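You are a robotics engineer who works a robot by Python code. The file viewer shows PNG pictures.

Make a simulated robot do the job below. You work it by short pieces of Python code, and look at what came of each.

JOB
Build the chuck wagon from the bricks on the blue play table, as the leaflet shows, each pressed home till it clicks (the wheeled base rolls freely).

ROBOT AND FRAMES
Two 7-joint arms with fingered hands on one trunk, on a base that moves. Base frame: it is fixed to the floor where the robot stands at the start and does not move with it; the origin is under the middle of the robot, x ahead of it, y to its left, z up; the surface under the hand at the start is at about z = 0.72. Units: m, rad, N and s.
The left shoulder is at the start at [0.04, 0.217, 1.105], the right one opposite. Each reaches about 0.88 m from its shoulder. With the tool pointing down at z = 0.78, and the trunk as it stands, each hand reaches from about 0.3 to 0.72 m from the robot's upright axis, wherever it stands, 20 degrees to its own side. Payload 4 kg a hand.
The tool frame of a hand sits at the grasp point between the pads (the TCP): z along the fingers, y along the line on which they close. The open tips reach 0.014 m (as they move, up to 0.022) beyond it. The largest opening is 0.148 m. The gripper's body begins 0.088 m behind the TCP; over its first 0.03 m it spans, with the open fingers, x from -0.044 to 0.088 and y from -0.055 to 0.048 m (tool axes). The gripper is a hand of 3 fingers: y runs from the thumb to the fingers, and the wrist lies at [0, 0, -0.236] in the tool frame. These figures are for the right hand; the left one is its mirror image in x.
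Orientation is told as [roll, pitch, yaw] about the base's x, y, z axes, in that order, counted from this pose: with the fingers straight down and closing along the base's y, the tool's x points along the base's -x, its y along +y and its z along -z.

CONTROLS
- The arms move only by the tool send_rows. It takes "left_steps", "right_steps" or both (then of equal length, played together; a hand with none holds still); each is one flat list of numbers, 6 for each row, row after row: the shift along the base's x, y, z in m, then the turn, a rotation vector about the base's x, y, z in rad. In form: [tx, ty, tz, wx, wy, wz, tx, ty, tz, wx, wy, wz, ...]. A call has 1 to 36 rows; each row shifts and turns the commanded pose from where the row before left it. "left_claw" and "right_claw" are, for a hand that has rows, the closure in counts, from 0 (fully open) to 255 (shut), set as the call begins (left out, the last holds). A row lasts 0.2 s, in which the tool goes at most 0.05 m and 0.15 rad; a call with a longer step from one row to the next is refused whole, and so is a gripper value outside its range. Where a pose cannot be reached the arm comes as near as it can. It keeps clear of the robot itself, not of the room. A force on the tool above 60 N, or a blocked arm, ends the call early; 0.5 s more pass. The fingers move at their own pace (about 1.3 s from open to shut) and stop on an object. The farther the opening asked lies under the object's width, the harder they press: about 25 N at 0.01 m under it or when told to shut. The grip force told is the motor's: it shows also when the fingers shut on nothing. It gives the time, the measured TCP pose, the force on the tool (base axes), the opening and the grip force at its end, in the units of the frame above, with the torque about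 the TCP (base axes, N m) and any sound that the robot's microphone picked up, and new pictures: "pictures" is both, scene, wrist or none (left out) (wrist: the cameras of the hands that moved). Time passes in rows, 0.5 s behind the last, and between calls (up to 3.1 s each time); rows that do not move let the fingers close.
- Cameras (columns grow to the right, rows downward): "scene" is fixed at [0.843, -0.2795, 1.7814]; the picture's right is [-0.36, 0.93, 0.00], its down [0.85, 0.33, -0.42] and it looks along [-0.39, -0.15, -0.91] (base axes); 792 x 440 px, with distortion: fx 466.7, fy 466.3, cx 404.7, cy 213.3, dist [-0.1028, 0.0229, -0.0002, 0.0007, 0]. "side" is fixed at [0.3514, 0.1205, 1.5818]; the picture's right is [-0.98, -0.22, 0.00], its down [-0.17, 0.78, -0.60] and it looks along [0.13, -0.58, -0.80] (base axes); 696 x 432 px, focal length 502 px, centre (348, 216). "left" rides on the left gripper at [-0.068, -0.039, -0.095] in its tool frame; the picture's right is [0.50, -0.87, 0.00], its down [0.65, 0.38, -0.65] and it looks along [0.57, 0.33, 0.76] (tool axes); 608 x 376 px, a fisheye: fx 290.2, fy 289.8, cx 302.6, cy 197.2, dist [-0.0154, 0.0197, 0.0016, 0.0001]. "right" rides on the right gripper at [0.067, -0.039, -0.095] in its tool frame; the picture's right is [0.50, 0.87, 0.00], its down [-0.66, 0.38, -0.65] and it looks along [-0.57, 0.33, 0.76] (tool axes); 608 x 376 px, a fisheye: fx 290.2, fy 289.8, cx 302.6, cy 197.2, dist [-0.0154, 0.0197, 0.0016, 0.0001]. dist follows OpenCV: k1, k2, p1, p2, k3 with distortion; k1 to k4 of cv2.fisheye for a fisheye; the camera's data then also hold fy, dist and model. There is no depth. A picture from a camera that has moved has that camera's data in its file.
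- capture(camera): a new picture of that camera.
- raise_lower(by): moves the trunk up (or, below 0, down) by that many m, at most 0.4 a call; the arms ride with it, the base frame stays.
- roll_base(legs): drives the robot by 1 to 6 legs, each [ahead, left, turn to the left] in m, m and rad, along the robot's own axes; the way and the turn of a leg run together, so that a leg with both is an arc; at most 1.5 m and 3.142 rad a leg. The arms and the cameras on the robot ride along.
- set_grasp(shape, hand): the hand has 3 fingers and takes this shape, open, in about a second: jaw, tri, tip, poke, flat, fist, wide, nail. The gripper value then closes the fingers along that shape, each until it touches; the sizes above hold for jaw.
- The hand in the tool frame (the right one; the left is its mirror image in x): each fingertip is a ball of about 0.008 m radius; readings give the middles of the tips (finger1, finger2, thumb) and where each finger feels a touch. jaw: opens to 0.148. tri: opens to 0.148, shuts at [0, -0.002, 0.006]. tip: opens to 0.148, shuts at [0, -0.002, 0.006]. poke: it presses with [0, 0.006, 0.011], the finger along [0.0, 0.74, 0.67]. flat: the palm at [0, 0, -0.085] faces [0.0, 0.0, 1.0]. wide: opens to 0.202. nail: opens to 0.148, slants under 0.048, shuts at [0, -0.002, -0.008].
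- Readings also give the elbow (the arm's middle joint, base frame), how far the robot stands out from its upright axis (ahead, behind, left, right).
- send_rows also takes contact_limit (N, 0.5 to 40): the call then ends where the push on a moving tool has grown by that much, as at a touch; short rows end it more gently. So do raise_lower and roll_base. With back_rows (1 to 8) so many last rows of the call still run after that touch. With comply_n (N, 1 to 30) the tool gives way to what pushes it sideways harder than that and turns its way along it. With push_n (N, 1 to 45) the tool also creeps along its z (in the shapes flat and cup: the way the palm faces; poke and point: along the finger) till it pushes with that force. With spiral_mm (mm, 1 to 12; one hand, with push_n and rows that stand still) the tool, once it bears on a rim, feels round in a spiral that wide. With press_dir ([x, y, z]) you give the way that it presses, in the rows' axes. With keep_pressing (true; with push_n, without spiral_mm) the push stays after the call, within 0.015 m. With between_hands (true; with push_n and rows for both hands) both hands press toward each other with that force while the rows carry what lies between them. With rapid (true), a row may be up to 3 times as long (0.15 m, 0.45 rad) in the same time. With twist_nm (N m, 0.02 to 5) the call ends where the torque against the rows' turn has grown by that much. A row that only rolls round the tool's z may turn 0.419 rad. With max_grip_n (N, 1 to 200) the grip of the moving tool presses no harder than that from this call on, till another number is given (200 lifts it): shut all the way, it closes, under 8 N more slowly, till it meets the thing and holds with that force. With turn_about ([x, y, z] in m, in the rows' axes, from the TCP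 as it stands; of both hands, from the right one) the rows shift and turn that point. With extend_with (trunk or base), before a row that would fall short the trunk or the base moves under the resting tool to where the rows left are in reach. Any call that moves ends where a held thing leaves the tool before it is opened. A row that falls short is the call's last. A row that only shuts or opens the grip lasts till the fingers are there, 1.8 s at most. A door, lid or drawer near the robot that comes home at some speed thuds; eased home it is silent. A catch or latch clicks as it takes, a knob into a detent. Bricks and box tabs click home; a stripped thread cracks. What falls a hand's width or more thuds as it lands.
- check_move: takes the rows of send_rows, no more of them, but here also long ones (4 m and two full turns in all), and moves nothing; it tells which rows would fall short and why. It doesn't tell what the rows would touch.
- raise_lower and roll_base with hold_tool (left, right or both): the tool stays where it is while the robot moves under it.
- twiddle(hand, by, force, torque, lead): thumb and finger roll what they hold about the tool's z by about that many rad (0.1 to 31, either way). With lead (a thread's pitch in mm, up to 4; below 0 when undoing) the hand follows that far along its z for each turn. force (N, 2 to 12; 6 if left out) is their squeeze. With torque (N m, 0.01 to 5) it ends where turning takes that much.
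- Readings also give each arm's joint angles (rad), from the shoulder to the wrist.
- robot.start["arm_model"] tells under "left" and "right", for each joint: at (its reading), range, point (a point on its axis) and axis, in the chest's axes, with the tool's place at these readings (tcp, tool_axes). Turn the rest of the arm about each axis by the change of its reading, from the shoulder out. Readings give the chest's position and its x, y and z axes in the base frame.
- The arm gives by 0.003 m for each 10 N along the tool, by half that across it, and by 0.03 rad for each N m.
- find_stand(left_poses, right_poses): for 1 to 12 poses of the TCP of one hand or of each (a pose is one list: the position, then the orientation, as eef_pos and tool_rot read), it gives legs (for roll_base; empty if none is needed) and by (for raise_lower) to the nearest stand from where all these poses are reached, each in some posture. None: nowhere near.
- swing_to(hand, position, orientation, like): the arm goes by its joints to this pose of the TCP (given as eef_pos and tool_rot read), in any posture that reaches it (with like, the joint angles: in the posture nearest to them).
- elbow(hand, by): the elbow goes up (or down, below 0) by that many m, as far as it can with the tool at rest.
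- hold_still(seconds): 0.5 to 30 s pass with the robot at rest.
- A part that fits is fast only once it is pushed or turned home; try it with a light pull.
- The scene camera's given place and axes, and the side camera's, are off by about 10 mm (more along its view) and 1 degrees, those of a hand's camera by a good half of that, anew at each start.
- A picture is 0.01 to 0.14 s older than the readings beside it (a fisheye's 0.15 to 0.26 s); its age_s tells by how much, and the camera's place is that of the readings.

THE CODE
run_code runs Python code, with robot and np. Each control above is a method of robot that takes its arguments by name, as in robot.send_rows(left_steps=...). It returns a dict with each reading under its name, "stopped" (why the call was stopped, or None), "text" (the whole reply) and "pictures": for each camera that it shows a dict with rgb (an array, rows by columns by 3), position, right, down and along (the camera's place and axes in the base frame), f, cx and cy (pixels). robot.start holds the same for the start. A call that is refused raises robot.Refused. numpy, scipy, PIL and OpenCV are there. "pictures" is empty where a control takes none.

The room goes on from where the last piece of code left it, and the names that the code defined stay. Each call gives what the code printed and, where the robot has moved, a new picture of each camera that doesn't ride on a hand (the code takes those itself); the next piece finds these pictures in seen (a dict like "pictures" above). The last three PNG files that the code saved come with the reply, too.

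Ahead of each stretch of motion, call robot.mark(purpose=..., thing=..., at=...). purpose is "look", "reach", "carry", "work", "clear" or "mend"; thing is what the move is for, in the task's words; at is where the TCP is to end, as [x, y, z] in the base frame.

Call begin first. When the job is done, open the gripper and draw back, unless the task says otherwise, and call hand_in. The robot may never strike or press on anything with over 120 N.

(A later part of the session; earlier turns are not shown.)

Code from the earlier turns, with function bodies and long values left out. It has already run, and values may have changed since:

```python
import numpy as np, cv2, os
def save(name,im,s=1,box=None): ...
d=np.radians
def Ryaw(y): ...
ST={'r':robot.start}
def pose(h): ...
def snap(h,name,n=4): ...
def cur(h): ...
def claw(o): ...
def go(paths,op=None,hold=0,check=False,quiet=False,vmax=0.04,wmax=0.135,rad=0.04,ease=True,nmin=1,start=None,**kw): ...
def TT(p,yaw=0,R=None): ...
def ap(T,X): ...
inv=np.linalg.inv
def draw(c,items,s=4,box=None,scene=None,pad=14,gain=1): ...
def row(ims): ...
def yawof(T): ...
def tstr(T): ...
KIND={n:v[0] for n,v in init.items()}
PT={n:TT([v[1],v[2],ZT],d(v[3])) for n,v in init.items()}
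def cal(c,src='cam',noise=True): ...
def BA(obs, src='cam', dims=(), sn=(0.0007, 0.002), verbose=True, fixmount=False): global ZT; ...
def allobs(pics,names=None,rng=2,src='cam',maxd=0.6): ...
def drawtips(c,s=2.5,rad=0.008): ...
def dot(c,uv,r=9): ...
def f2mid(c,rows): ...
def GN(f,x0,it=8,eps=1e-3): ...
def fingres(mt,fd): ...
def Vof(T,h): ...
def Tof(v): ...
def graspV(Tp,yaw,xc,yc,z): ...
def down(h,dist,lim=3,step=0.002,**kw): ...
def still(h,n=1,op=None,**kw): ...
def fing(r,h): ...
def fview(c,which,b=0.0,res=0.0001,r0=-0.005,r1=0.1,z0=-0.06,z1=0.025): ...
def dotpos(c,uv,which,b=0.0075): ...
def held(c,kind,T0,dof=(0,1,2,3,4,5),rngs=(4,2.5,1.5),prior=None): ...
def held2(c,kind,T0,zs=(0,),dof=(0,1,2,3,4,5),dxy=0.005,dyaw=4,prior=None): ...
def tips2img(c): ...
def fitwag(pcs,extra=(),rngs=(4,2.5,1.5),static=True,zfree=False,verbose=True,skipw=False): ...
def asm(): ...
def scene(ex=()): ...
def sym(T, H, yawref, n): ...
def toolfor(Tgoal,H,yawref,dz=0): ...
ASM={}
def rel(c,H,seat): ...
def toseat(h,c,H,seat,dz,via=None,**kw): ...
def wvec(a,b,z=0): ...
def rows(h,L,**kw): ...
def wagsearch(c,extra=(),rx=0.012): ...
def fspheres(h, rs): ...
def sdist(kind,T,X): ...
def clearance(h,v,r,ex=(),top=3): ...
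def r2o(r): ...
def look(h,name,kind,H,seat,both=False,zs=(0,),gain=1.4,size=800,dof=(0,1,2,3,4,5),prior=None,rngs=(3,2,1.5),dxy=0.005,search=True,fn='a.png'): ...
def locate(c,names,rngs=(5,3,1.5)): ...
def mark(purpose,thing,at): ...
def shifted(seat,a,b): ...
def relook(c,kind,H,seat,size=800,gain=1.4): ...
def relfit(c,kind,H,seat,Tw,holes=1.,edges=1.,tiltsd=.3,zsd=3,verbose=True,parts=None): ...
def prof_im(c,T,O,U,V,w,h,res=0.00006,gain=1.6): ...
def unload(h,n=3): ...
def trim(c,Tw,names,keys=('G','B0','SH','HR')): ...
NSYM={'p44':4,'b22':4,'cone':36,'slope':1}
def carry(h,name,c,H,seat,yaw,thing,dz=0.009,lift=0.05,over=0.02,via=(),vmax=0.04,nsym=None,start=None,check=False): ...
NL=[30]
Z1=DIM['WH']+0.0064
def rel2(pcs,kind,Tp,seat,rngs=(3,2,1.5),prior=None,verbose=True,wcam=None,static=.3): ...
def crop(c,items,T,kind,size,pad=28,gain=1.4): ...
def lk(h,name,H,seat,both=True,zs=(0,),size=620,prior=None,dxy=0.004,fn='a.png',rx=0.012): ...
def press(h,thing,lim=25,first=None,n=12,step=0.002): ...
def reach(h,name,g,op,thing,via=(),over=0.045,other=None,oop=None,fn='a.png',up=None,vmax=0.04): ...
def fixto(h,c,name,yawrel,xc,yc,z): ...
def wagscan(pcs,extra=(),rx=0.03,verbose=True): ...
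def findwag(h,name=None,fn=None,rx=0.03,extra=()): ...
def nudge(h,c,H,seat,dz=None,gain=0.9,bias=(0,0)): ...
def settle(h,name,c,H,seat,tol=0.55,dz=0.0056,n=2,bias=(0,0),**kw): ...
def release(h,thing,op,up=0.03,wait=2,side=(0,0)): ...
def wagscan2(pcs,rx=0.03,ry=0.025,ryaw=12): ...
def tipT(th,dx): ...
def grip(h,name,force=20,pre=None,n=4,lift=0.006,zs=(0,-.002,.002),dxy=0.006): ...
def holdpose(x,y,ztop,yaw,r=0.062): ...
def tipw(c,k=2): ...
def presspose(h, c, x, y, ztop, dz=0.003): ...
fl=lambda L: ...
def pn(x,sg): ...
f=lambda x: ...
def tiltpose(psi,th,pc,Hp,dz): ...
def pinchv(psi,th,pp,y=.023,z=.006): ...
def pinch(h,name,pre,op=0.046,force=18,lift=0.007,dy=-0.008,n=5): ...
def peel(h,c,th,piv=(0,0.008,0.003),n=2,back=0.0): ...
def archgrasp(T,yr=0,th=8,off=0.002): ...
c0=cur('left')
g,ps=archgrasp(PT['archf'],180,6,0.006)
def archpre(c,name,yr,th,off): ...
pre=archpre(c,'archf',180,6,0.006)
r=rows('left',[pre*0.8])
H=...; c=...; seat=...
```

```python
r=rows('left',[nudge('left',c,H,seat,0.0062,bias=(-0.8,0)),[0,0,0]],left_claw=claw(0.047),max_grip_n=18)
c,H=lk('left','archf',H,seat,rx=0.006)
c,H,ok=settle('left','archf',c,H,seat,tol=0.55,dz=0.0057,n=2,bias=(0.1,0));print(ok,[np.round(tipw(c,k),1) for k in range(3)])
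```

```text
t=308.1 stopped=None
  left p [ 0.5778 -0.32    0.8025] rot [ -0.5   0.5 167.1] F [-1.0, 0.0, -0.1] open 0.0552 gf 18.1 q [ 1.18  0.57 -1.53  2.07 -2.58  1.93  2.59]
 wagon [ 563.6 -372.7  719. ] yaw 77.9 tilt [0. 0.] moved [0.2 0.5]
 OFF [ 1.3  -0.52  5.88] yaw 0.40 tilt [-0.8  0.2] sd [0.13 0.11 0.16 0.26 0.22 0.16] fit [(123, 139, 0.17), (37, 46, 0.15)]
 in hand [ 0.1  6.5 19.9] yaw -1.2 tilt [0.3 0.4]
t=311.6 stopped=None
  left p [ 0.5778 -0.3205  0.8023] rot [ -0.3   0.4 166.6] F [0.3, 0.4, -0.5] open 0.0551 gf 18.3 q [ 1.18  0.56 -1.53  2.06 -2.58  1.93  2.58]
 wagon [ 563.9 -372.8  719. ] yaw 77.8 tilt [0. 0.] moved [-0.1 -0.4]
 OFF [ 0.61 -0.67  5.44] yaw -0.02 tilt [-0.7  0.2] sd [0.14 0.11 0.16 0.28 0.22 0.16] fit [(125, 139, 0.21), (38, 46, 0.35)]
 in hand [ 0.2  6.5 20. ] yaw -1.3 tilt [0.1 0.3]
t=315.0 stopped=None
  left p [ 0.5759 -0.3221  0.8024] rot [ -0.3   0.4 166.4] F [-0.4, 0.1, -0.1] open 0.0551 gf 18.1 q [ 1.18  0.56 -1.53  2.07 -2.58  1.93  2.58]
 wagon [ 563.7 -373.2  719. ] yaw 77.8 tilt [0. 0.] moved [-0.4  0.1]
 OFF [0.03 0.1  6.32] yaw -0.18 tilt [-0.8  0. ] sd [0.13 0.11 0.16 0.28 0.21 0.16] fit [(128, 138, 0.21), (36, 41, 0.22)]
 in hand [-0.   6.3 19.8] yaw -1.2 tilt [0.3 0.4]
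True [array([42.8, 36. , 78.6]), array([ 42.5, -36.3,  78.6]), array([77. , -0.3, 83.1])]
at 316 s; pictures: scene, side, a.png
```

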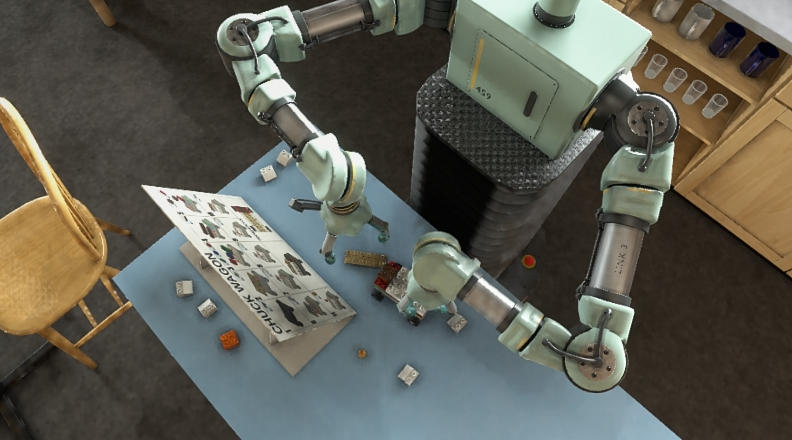

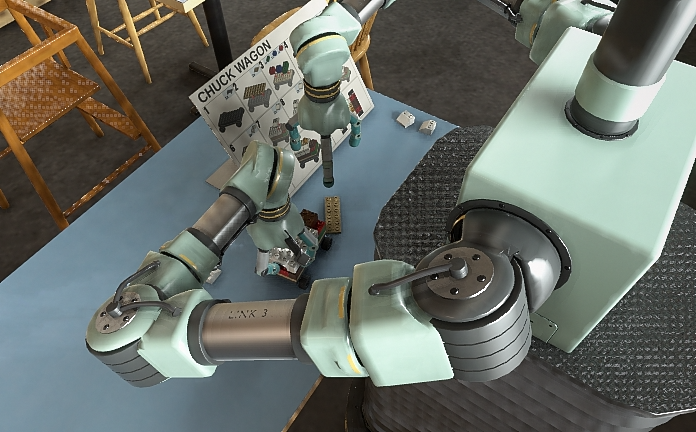

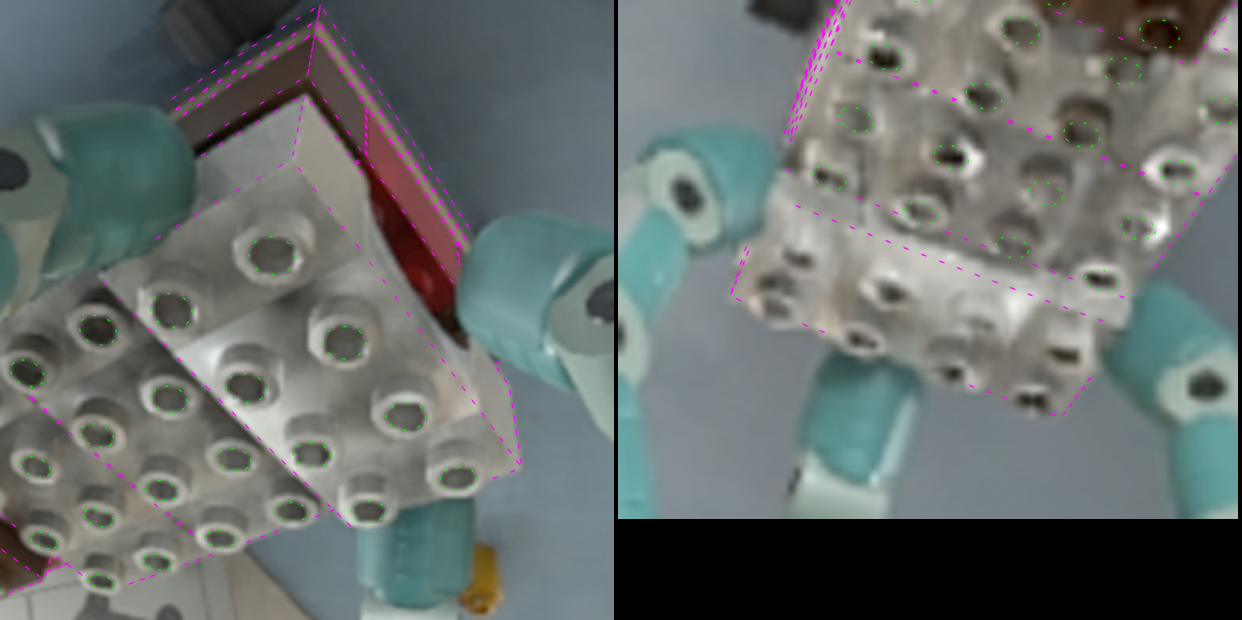

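```python
r=press('left','third white arch',26,n=13)
c,H=lk('left','archf',H,seat,zs=(0,-.003,-.006),rx=0.012)
```

```text
t=319.1 stopped=None heard=click
  left p [ 0.576  -0.3226  0.7891] rot [  0.3   0.7 166.4] F [-1.0, 0.6, 24.1] open 0.0557 gf 18.0 q [ 1.15  0.56 -1.53  2.04 -2.6   1.9   2.58]
  >> ['heard: click']
{'left_fingertips': [[-0.0384, 0.0083, 0.0021], [0.035, 0.0078, 0.0024], [-0.0002, -0.0228, 0.0005]], 'left_touch': [[-0.0334, 0.0072, 0.0029], [0.0306, 0.0061, 0.0022], None]}
 wagon [ 564.  -371.5  719. ] yaw 77.9 tilt [0. 0.] moved [1.7 0.1]
 OFF [0.2  0.11 0.04] yaw -0.12 tilt [-0.1 -0. ] sd [0.13 0.09 0.14 0.26 0.21 0.15] fit [(124, 137, 0.15), (37, 41, 0.19)]
 in hand [-0.9  2.4 11.8] yaw -1.2 tilt [0.7 0.4]
at 320 s; pictures: scene, side, a.png
```

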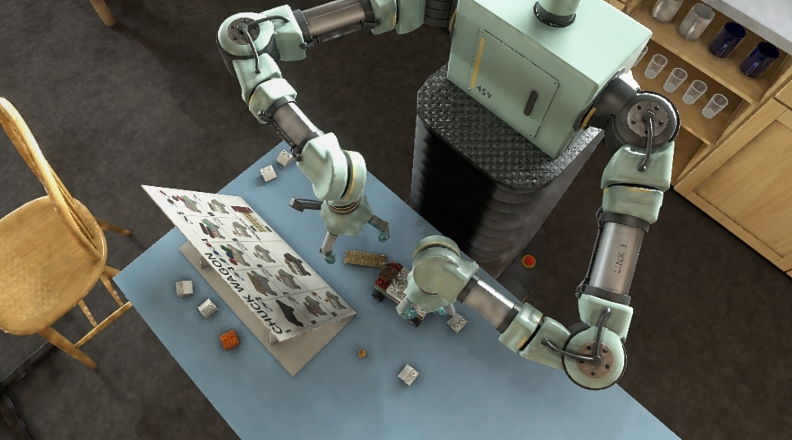

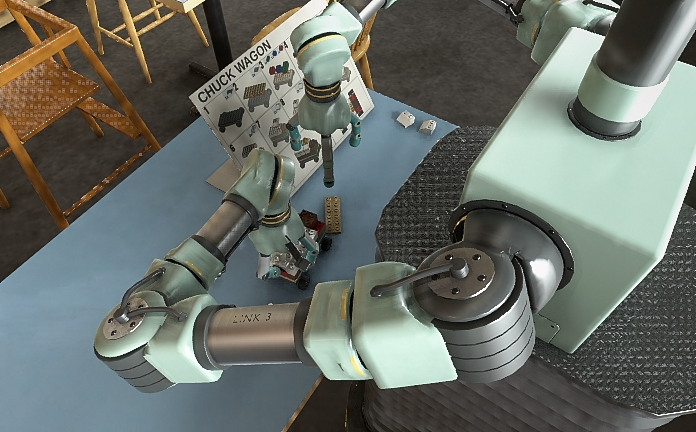

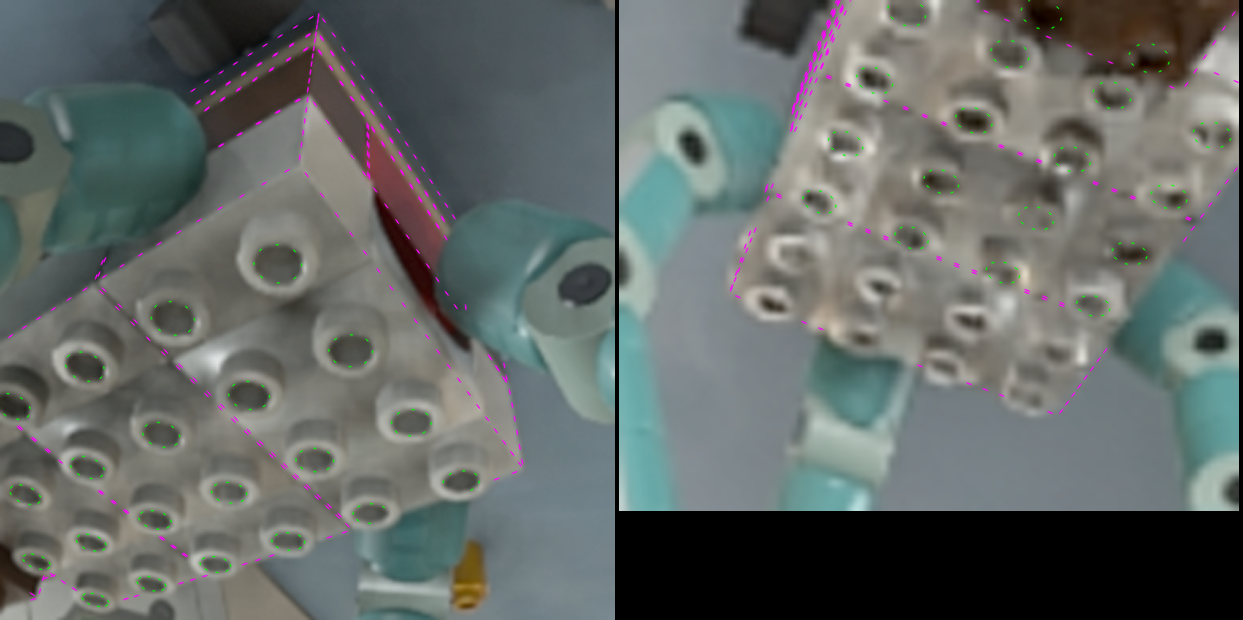

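```python
ASM['archf']=seat.copy()
mark('clear','third white arch',pose('left')[0]+wvec(16,0,55))
r=rows('left',[wvec(1,0,4),wvec(4,0,3.5),wvec(6,0,1.5),wvec(5,0,0.5)])
r=rows('left',[[0,0,0.002],[0,0,0.004],[0,0,0.01],[0,0,0.015],[0,0,0.015]],left_claw=claw(0.090));fing(r,'left')
cw=findwag('right',fn='a.png',rx=0.03)
def slopegrasp(T,out,hc=0.0085,yrow=0.012):
    # two fingers pinch the two studs from the ends of their row; out: thumb on the downhill side
    yaw=yawof(T)+(np.pi/2 if out else -np.pi/2);p=np.ravel(ap(T,np.array([-.008,0,.0192+hc])))
    return np.r_[p-Ryaw(yaw)@[0,yrow,0.006],yaw,0,0]
def near(a,ref):return a+2*np.pi*np.round((ref-a)/2/np.pi)
g=slopegrasp(PT['sa'],False);g[3]=near(g[3],cur('left')[3]);print(g,clearance('left',g,0.031,['sa']))
```

```text
t=321.4 stopped=None
  left p [ 0.5817 -0.3064  0.7892] rot [ -0.2   0.5 166.4] F [-0.2, 0.3, 8.4] open 0.0557 gf 18.3 q [ 1.15  0.6  -1.53  2.07 -2.59  1.9   2.57]
t=322.9 stopped=None
  left p [ 0.5811 -0.305   0.832 ] rot [ -0.5   0.5 166.4] F [-0.3, -0.4, 0.2] open 0.0904 gf 0.1 q [ 1.23  0.62 -1.5   2.13 -2.53  1.98  2.56]
{'left_fingertips': [[-0.0465, 0.0278, 0.0062], [0.0455, 0.0274, 0.0063], [0.0005, -0.0533, 0.0065]]}
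 scan 5 mm score 7809 next 6112 at 11 median 5442
wagon [ 565.4 -366.2  719. ] yaw 77.5 tilt [0. 0.] moved [-0.08  1.25  0.18  0.01] sd [0.33 0.46 0.16] n 914/951 med 0.33 nz [-0.3  1.5  0.2  0.6  0.2 -0.2]
[ 0.58517238 -0.22451169  0.7527      2.74673672  0.          0.        ] [(29.6, 'archf', 'f2'), (31.0, 'f16', 'f2'), (34.9, 'red', 'f2')]
at 323 s; pictures: scene, side, a.png
```

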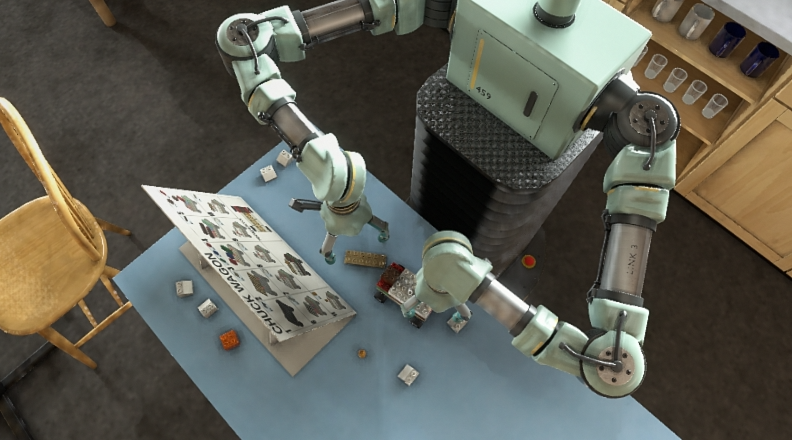

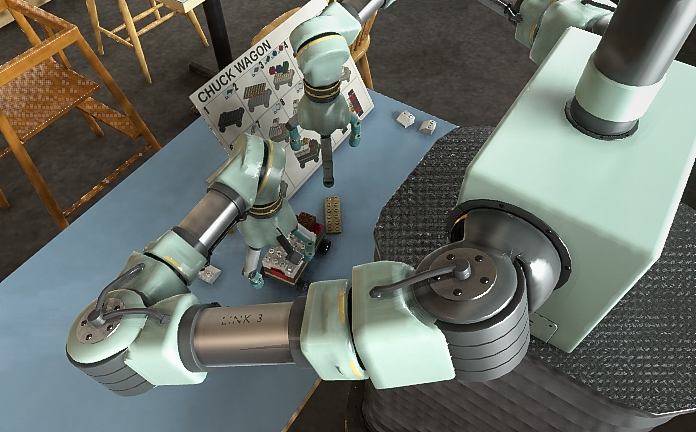

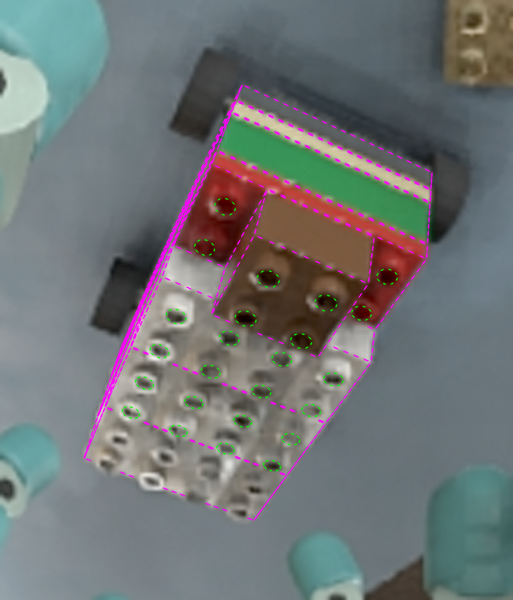

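```python
c=reach('left','sa',g,0.048,'white slope, front pair',over=0.055)
def slopepre(c,name,out,hc=0.0085,yrow=0.012):
    g=slopegrasp(PT[name],out,hc,yrow);s=Vof(cal(c)['tool'],c['hand']);return np.r_[g[:3]-s[:3],0,0,near(g[3],s[3])-s[3]]
pre=slopepre(c,'sa',False);print(pre)
H0=inv(cal(c)['tool'])@PT['sa'];H1,inf,cc2=held2(c,'slope',H0,(0,),dxy=0.002);print('free fit',tstr(H1),inf)
```

```text
clear [(29.5, 'archf', 'f2'), (30.9, 'f16', 'f2'), (34.8, 'red', 'f2')] [(6.0, 'sa', 'f2')]
t=324.6 stopped=None
  left p [ 0.5853 -0.2249  0.7524] rot [  0.   -0.2 157.5] F [-0.1, 0.3, 0.6] open 0.0481 gf 0.1 q [ 1.05  0.83 -1.56  2.13 -2.61  1.74  2.36]
   miss mm [ 0.1 -0.4 -0.3] deg [0.13 0.07 0.16]
nz [-2.1 -1.5  0.2  0.2  4.   3.4]
sa moved [0.  0.3] -0.9 79 88 0.28 | in tool [ 2.4 20.  32.4] yaw 90.9 tilt [0.1 0. ]
[ 0.00256948 -0.00102672  0.00135053  0.          0.         -0.01559382]
free fit [ 3.4 20.7 33.6] yaw 90.4 tilt [ 0.1 -0.3] {'n': 78, 'tot': 89, 'med': 0.11, 'sd': array([0.18, 0.25, 0.34, 0.44, 0.26, 0.34])}
at 325 s; pictures: scene, side, a.png
```

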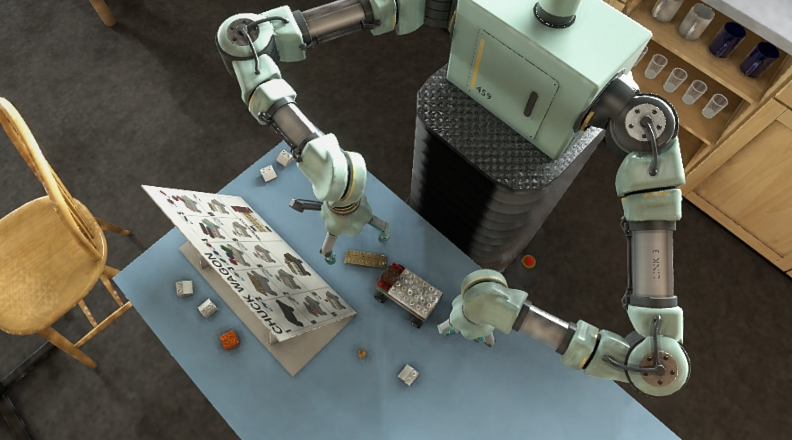

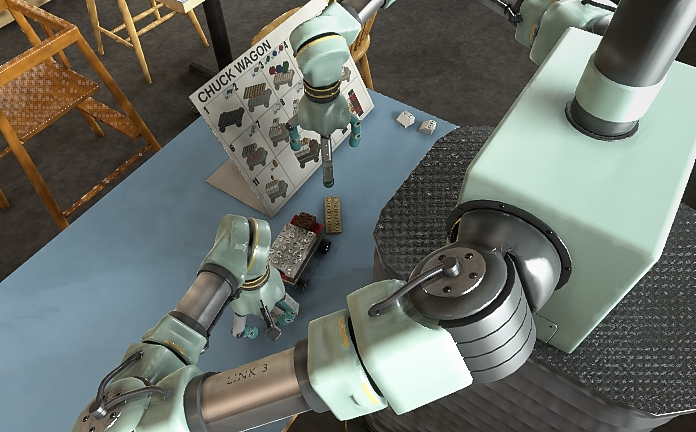

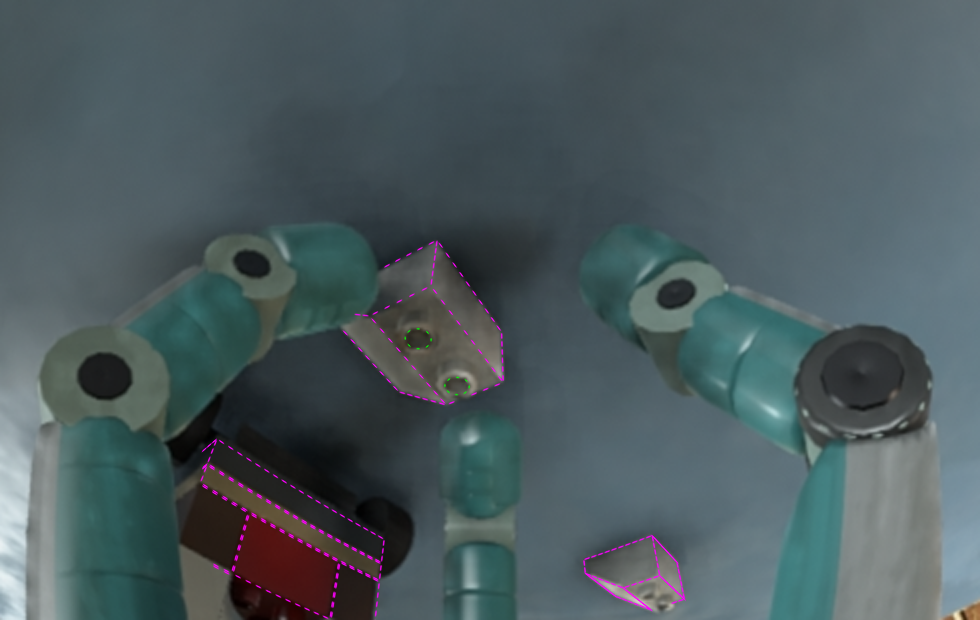

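```python
pre[2]=0
r=rows('left',[pre*1.05])
r=rows('left',[[0,0,0]]*5,left_claw=claw(0.018),max_grip_n=8);fing(r,'left')
c=snap('left','sa_g0');H,inf,cc2=held2(c,'slope',TT([-0.003,-0.002,0])@H1,(0,),dxy=0.004);print(tstr(H),inf)
save('b.png',draw(cc2,[('slope',H)],3,(130,40,480,320),gain=1.2))
if r['left_gripper_force']>3:
    r=rows('left',[[0,0,0.003],[0,0,0.004]]);fing(r,'left')
    c=snap('left','sa_g');H,inf,cc2=held2(c,'slope',H,(0,.003,.006),dxy=0.003);print(tstr(H),inf)
    save('a.png',draw(cc2,[('slope',H)],3,(130,40,480,320),gain=1.2))
```

```text
t=325.3 stopped=None
  left p [ 0.5878 -0.2256  0.7526] rot [  0.2  -0.1 156.5] F [-1.0, 0.5, -0.5] open 0.0481 gf 0.1 q [ 1.06  0.83 -1.56  2.12 -2.59  1.74  2.33]
t=331.2 stopped=None
  left p [ 0.5878 -0.2253  0.7528] rot [  0.2   0.  156.4] F [0.2, 0.4, 0.4] open 0.0239 gf 7.9 q [ 1.06  0.83 -1.56  2.12 -2.59  1.74  2.33]
{'left_fingertips': [[-0.0195, 0.0064, 0.0049], [0.0197, 0.007, 0.0051], [-0.0002, -0.0119, 0.0024]], 'left_touch': [[-0.0164, 0.0091, 0.0146], [0.0164, 0.0103, 0.0136], None]}
[ 0.2 15.  33.7] yaw 90.8 tilt [-0.   2.7] {'n': 49, 'tot': 51, 'med': 0.11, 'sd': array([0.25, 0.34, 0.58, 0.68, 0.35, 0.43])}
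t=332.0 stopped=None
  left p [ 0.5877 -0.2243  0.7596] rot [  0.2   0.  156.4] F [0.7, 0.0, 0.1] open 0.0239 gf 8.0 q [ 1.08  0.83 -1.56  2.14 -2.59  1.75  2.33]
{'left_fingertips': [[-0.0195, 0.0064, 0.0049], [0.0197, 0.007, 0.0051], [-0.0002, -0.0119, 0.0024]], 'left_touch': [[-0.0169, 0.0087, 0.0135], [0.0153, 0.0093, 0.0139], None]}
[ 0.1 14.8 33.4] yaw 90.6 tilt [0.2 2.8] {'n': 49, 'tot': 50, 'med': 0.13, 'sd': array([0.31, 0.31, 0.58, 0.73, 0.36, 0.45])}
at 332 s; pictures: scene, side, b.png, a.png
```

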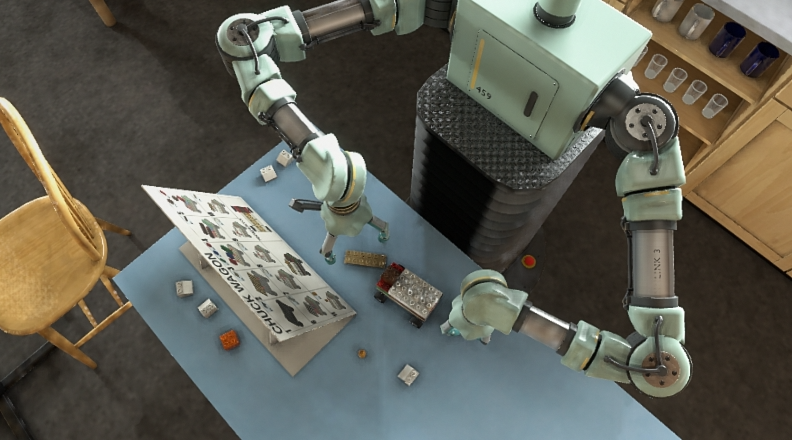

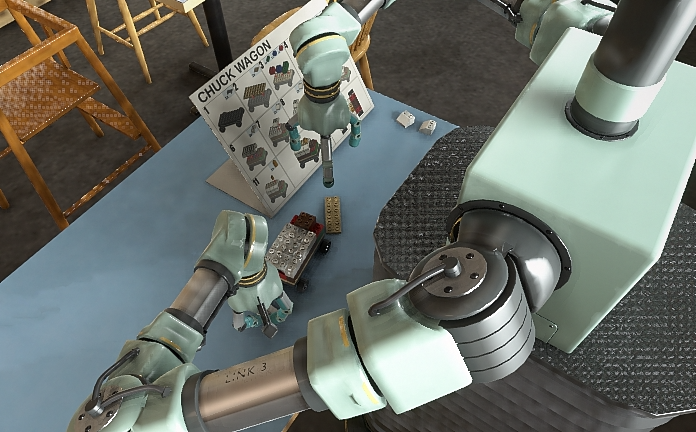

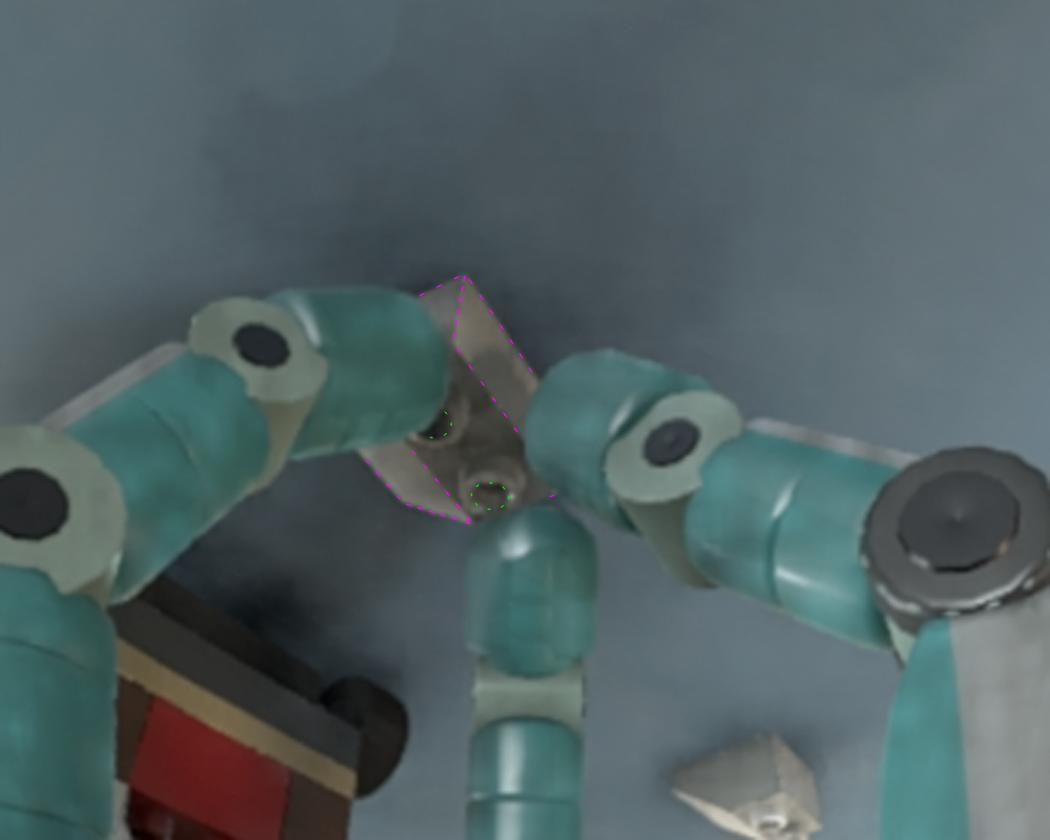

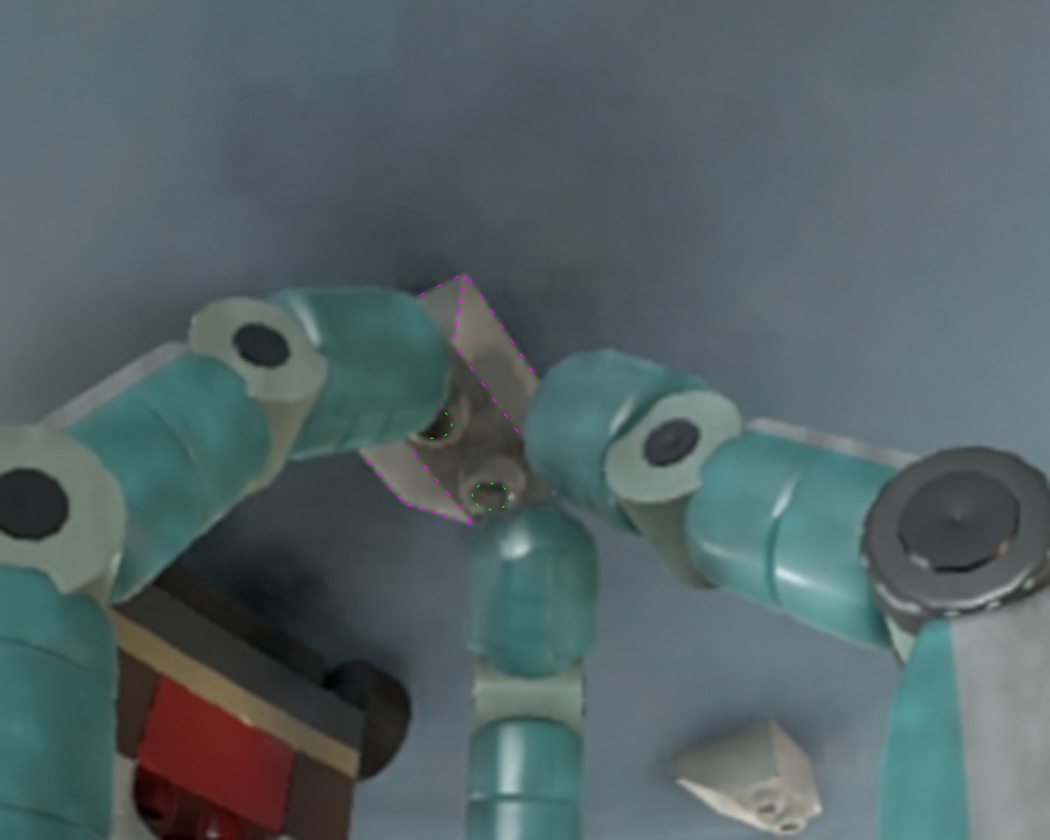

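```python
NSYM['slope']=1
Z3=Z1+.0384
SEAT={(i,s):TT([x,s*.016,Z3],s*np.pi/2) for i,x in enumerate((-.016,.016,.048)) for s in(1,-1)}
seat=SEAT[0,1]
s0=carry('left','sa',c,H,shifted(seat,3.5,0),78,'white slope, front pair',dz=0.0085,lift=0.075,over=0.018,vmax=0.035)
c,H=lk('left','sa',H,seat,rx=0.005)
```

```text
t=335.6 stopped=None
  left p [ 0.5628 -0.3799  0.8359] rot [ 2.7  0.3 78.2] F [0.0, 0.6, 0.1] open 0.0239 gf 8.0 q [ 1.42  0.4  -1.7   1.96 -2.26  1.72  1.22]
   miss mm [-0.3 -1.7 -0.7] deg [ 0.1  -0.13 -0.06]
{'left_fingertips': [[-0.0188, 0.0063, 0.0042], [0.0197, 0.007, 0.0051], [-0.0002, -0.0119, 0.0024]], 'left_touch': [[-0.0163, 0.0088, 0.0141], [0.0168, 0.0093, 0.0134], None]}
 wagon [ 565.4 -366.5  719. ] yaw 77.6 tilt [0. 0.] moved [-0.2 -0.1]
 OFF [2.73 0.69 7.64] yaw -0.42 tilt [ 0.  -0.1] sd [0.12 0.17 0.18 0.65 0.39 0.43] fit [(47, 49, 0.11), (58, 72, 0.18)]
 in hand [ 0.5 15.1 34. ] yaw 90.9 tilt [0.3 3. ]
at 336 s; pictures: scene, side, a.png
```

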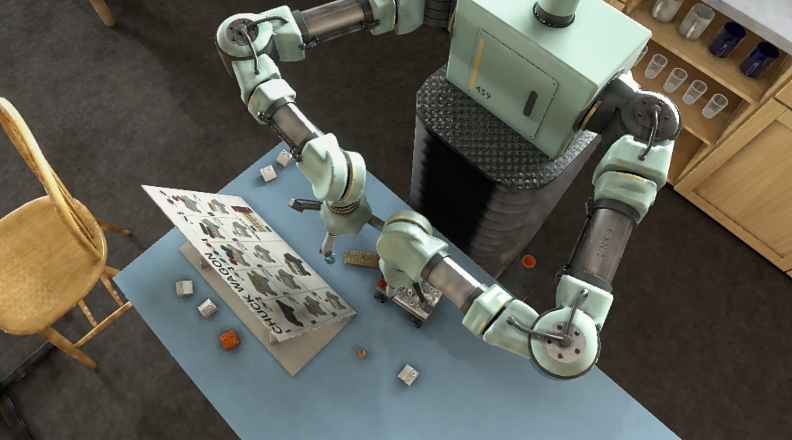

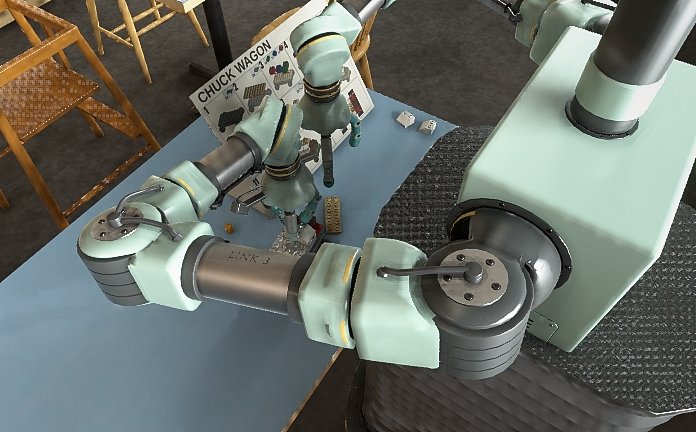

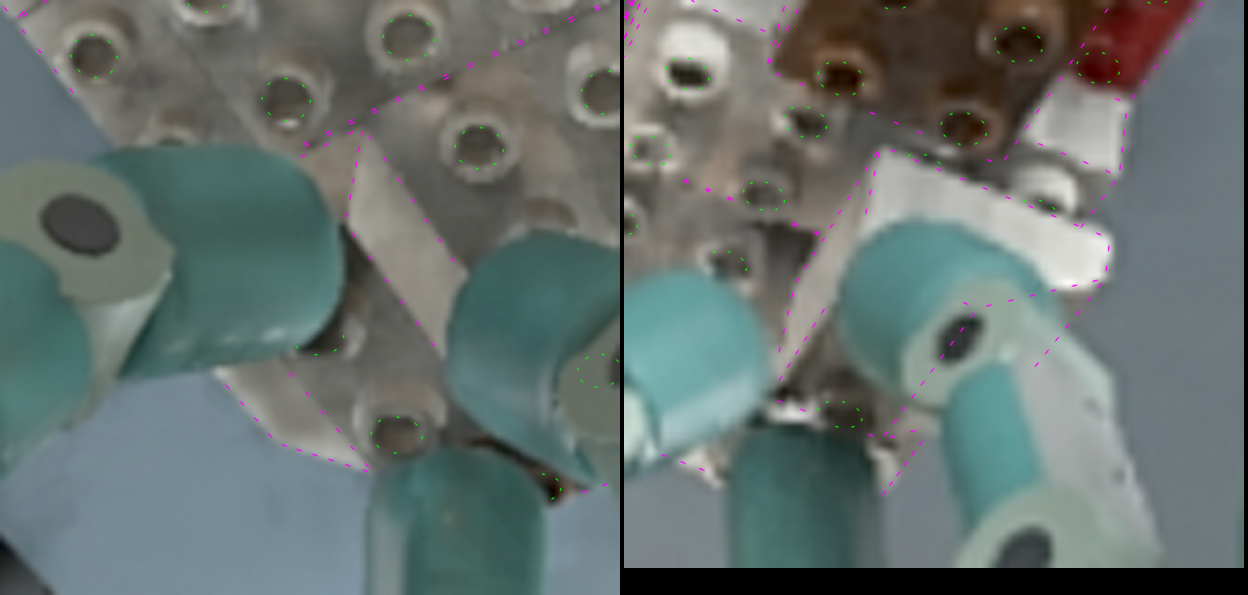

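```python
c,H,ok=settle('left','sa',c,H,seat,tol=0.5,dz=0.0057,n=2,bias=(0.2,0));print(ok)
if ok:
    r=press('left','white slope, front pair',7,n=8,step=0.0015)
    c,H=lk('left','sa',H,seat,zs=(0,-.002),rx=0.008)
```

```text
t=336.1 stopped=None
  left p [ 0.5634 -0.3827  0.8351] rot [ 2.8  0.3 78.7] F [-0.2, -0.4, -0.1] open 0.0239 gf 8.3 q [ 1.41  0.4  -1.7   1.95 -2.26  1.72  1.22]
 wagon [ 565.3 -366.7  719. ] yaw 77.6 tilt [0. 0.] moved [-0.3  0. ]
 OFF [1.81 0.64 6.96] yaw -0.21 tilt [ 0.1 -0.3] sd [0.12 0.17 0.18 0.64 0.37 0.43] fit [(48, 50, 0.11), (60, 70, 0.23)]
 in hand [ 0.4 15.  33.9] yaw 90.9 tilt [0.3 2.9]
t=336.8 stopped=None
  left p [ 0.5652 -0.3823  0.8351] rot [ 2.8  0.3 78.7] F [0.6, -0.1, 0.3] open 0.0239 gf 8.0 q [ 1.41  0.39 -1.7   1.94 -2.26  1.72  1.22]
 wagon [ 565.4 -367.   719. ] yaw 77.6 tilt [0. 0.] moved [-0.3 -0.1]
 OFF [-0.83 -0.4   5.55] yaw 0.12 tilt [ 0.5 -0.1] sd [0.12 0.18 0.21 0.68 0.38 0.44] fit [(47, 50, 0.11), (57, 66, 0.21)]
 in hand [ 0.6 15.1 34. ] yaw 90.9 tilt [-0.1  3.1]
False
at 337 s; pictures: scene, side, a.png
```

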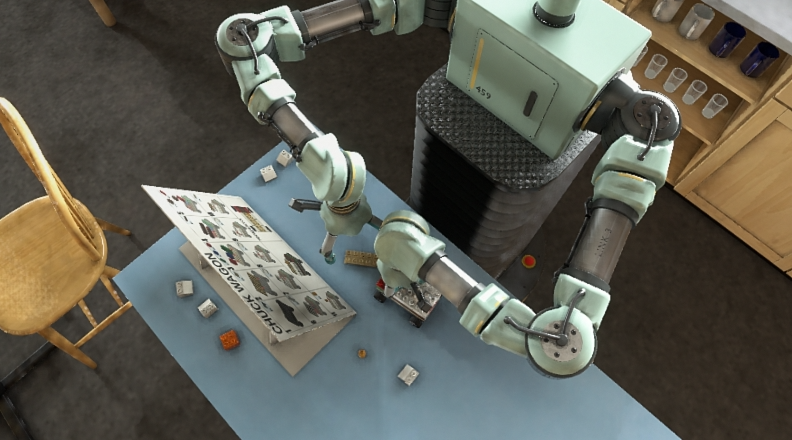

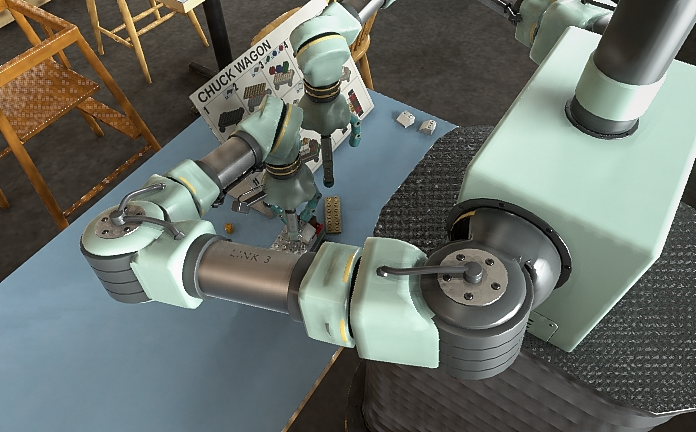

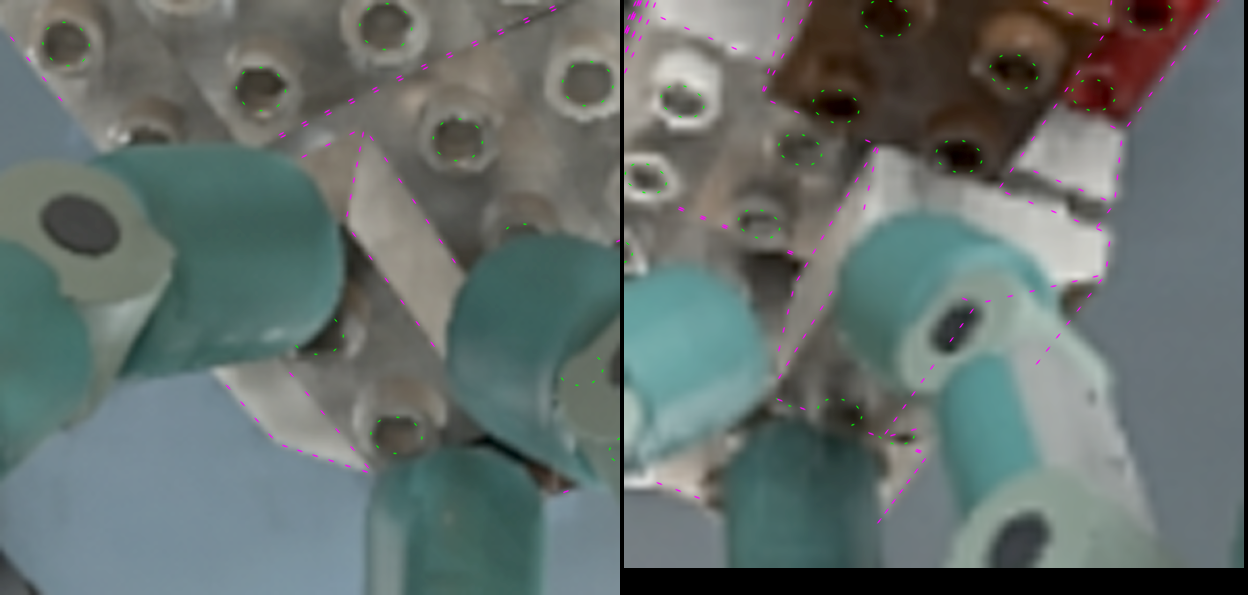

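```python
r=press('left','white slope, front pair',7,first=wvec(0.6,0.35,-0.5),n=8,step=0.0015)
c,H=lk('left','sa',H,seat,zs=(0,-.002),rx=0.008)
```

```text
t=339.3 stopped=stopped in row 9 (left hand): the force on the tool changed by as much as was asked; the commanded pose now lies on the row's line, as far along as the tool got
  left p [ 0.5641 -0.3849  0.8272] rot [ 2.9  0.3 78.8] F [0.6, 0.2, 0.7] open 0.0244 gf 7.8 q [ 1.4   0.39 -1.71  1.93 -2.27  1.71  1.22]
{'left_fingertips': [[-0.0199, 0.0051, 0.0052], [0.0196, 0.0059, 0.0049], [-0.0002, -0.0119, 0.0024]], 'left_touch': [[-0.0153, 0.0072, 0.0133], [0.0148, 0.0079, 0.0133], None]}
 wagon [ 565.3 -366.9  719. ] yaw 77.6 tilt [0. 0.] moved [0.1 0.1]
 OFF [-0.07  0.19  2.09] yaw -0.02 tilt [-0.1 -7.5] sd [0.13 0.18 0.23 0.83 0.51 0.54] fit [(43, 55, 0.08), (42, 51, 0.12)]
 in hand [ 0.1 16.  30.7] yaw 91.1 tilt [ 0.7 -4.2]
at 340 s; pictures: scene, side, a.png
```

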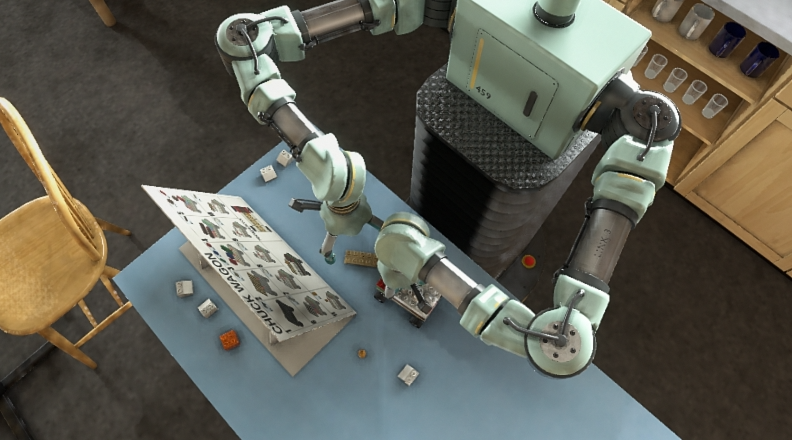

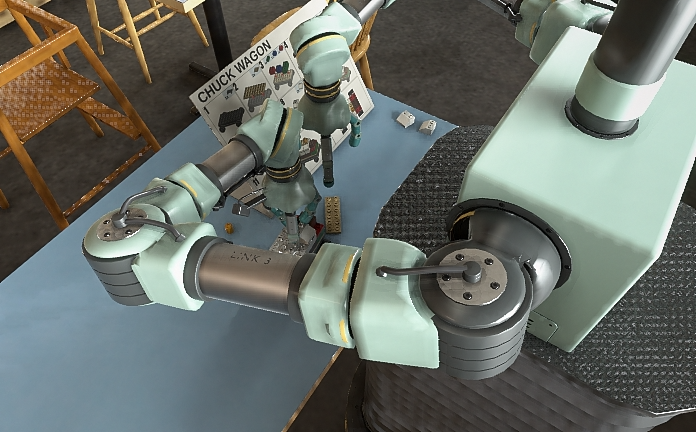

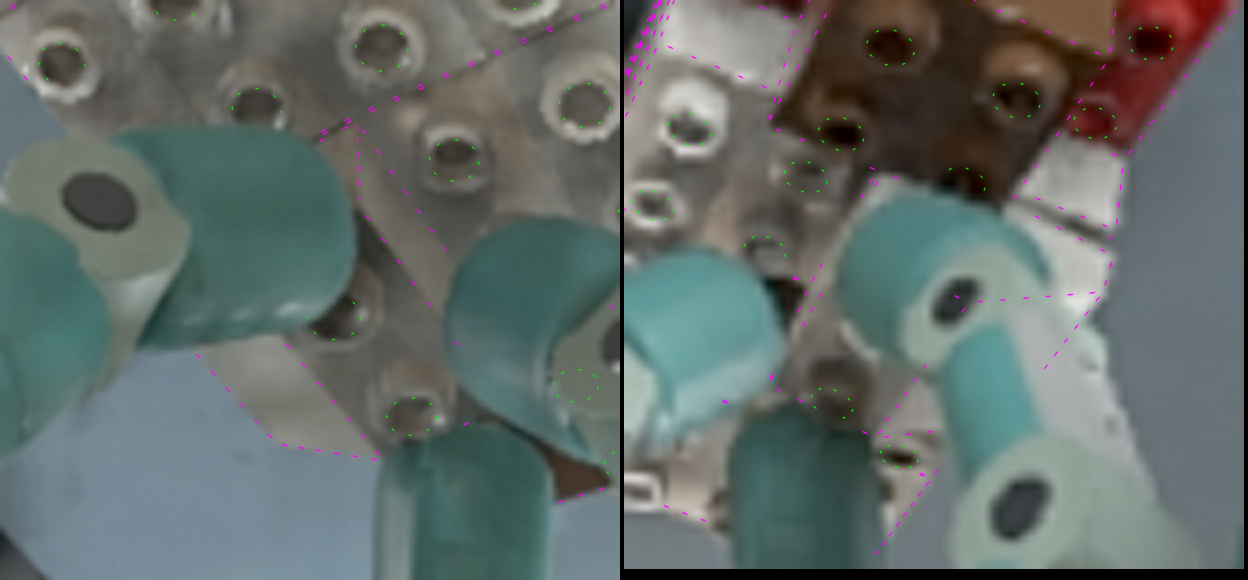

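```python
def toppress_pos(h,c,B,name,thing,xl=-0.0015,yl=0.0,th=0,op=0.040,up=0.012,dz=0.003):
    # B: the slope's pose in the world; two shut fingers go over the outer rims of its studs
    s=Vof(cal(c)['tool'],h);p=np.ravel(ap(B,np.array([xl,yl,.0235])))+[0,0,0.0105+dz]
    v=pinchv(np.degrees(s[3]),th,p,y=0.0055,z=0.0065)
    mark('work',thing,v)
    r=rows(h,[[0,0,0.001],[0,0,up*.4],[0,0,up*.6-0.001]],**{h+'_claw':claw(op)})
    r=go({h:[v]},start={h:s+[0,0,up,0,0,0]},op={h:0},nmin=3,vmax=0.01,max_grip_n=15)
    return r
def lk2(h,name,B0,seat,both=True,rx=0.012,size=620,fn='a.png'):
    # a part that sits loosely on the wagon, not in the hand; B0 in the wagon's frame
    kind=KIND[name];NL[0]+=1;c=snap(h,'P%d'%NL[0]);pcs=[c]+([snap('left' if h=='right' else 'right','P%do'%NL[0])] if both else [])
    W0=PT['wagon'].copy();ASM['_t']=B0;KIND['_t']=kind
    try:
        wagscan(pcs,(),rx,verbose=False);wagsearch(c,(),0.003);fitwag(pcs,(),(3,2,1.5),verbose=False)
    finally: ASM.pop('_t')
    print(' wagon',tstr(PT['wagon']),'moved',np.round((inv(W0)@PT['wagon'])[:2,3]*1e3,1))
    o,E,B=rel2(pcs,kind,PT['wagon']@B0,seat);c['off']=o;c['E']=E;c['pcs']=pcs
    print(' tips in part frame',[np.round(np.ravel(ap(inv(B)@cal(c)['tool'],t))*1e3,1) for t in c['tips']])
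    save(fn,row([crop(cal(p),asm()+[(kind,B)],B,kind,size) for p in pcs]));return c,E
E=c['E'];r=toppress_pos('left',c,PT['wagon']@E,'sa','white slope, front pair')
c,E=lk2('left','sa',E,seat)
```

```text
t=341.6 stopped=None
  left p [ 0.5641 -0.3829  0.8404] rot [ 2.8  0.3 78.7] F [-0.3, 0.4, -1.2] open 0.0405 gf 0.1 q [ 1.42  0.4  -1.7   1.95 -2.26  1.73  1.22]
t=342.7 stopped=None
  left p [ 0.5552 -0.3809  0.8413] rot [-0.3 -0.2 78.7] F [-0.1, -0.4, -1.2] open 0.0155 gf 0.1 q [ 1.44  0.38 -1.72  2.01 -2.32  1.75  1.3 ]
   miss mm [-0.7  0.3  0.6] deg [ 0.04  0.16 -0.38]
 wagon [ 564.3 -366.8  719. ] yaw 76.5 tilt [0. 0.] moved [-0.1  1. ]
 OFF [0.14 0.22 2.27] yaw 0.15 tilt [-0.5 -7.9] sd [0.1  0.12 0.18 0.51 0.49 0.47] fit [(51, 58, 0.09), (58, 60, 0.14)]
 tips in part frame [array([  3.1, -13.1,  36.9]), array([ 2.5, 13. , 36.6]), array([-20. ,  -1.7,  40.9])]
at 343 s; pictures: scene, side, a.png
```

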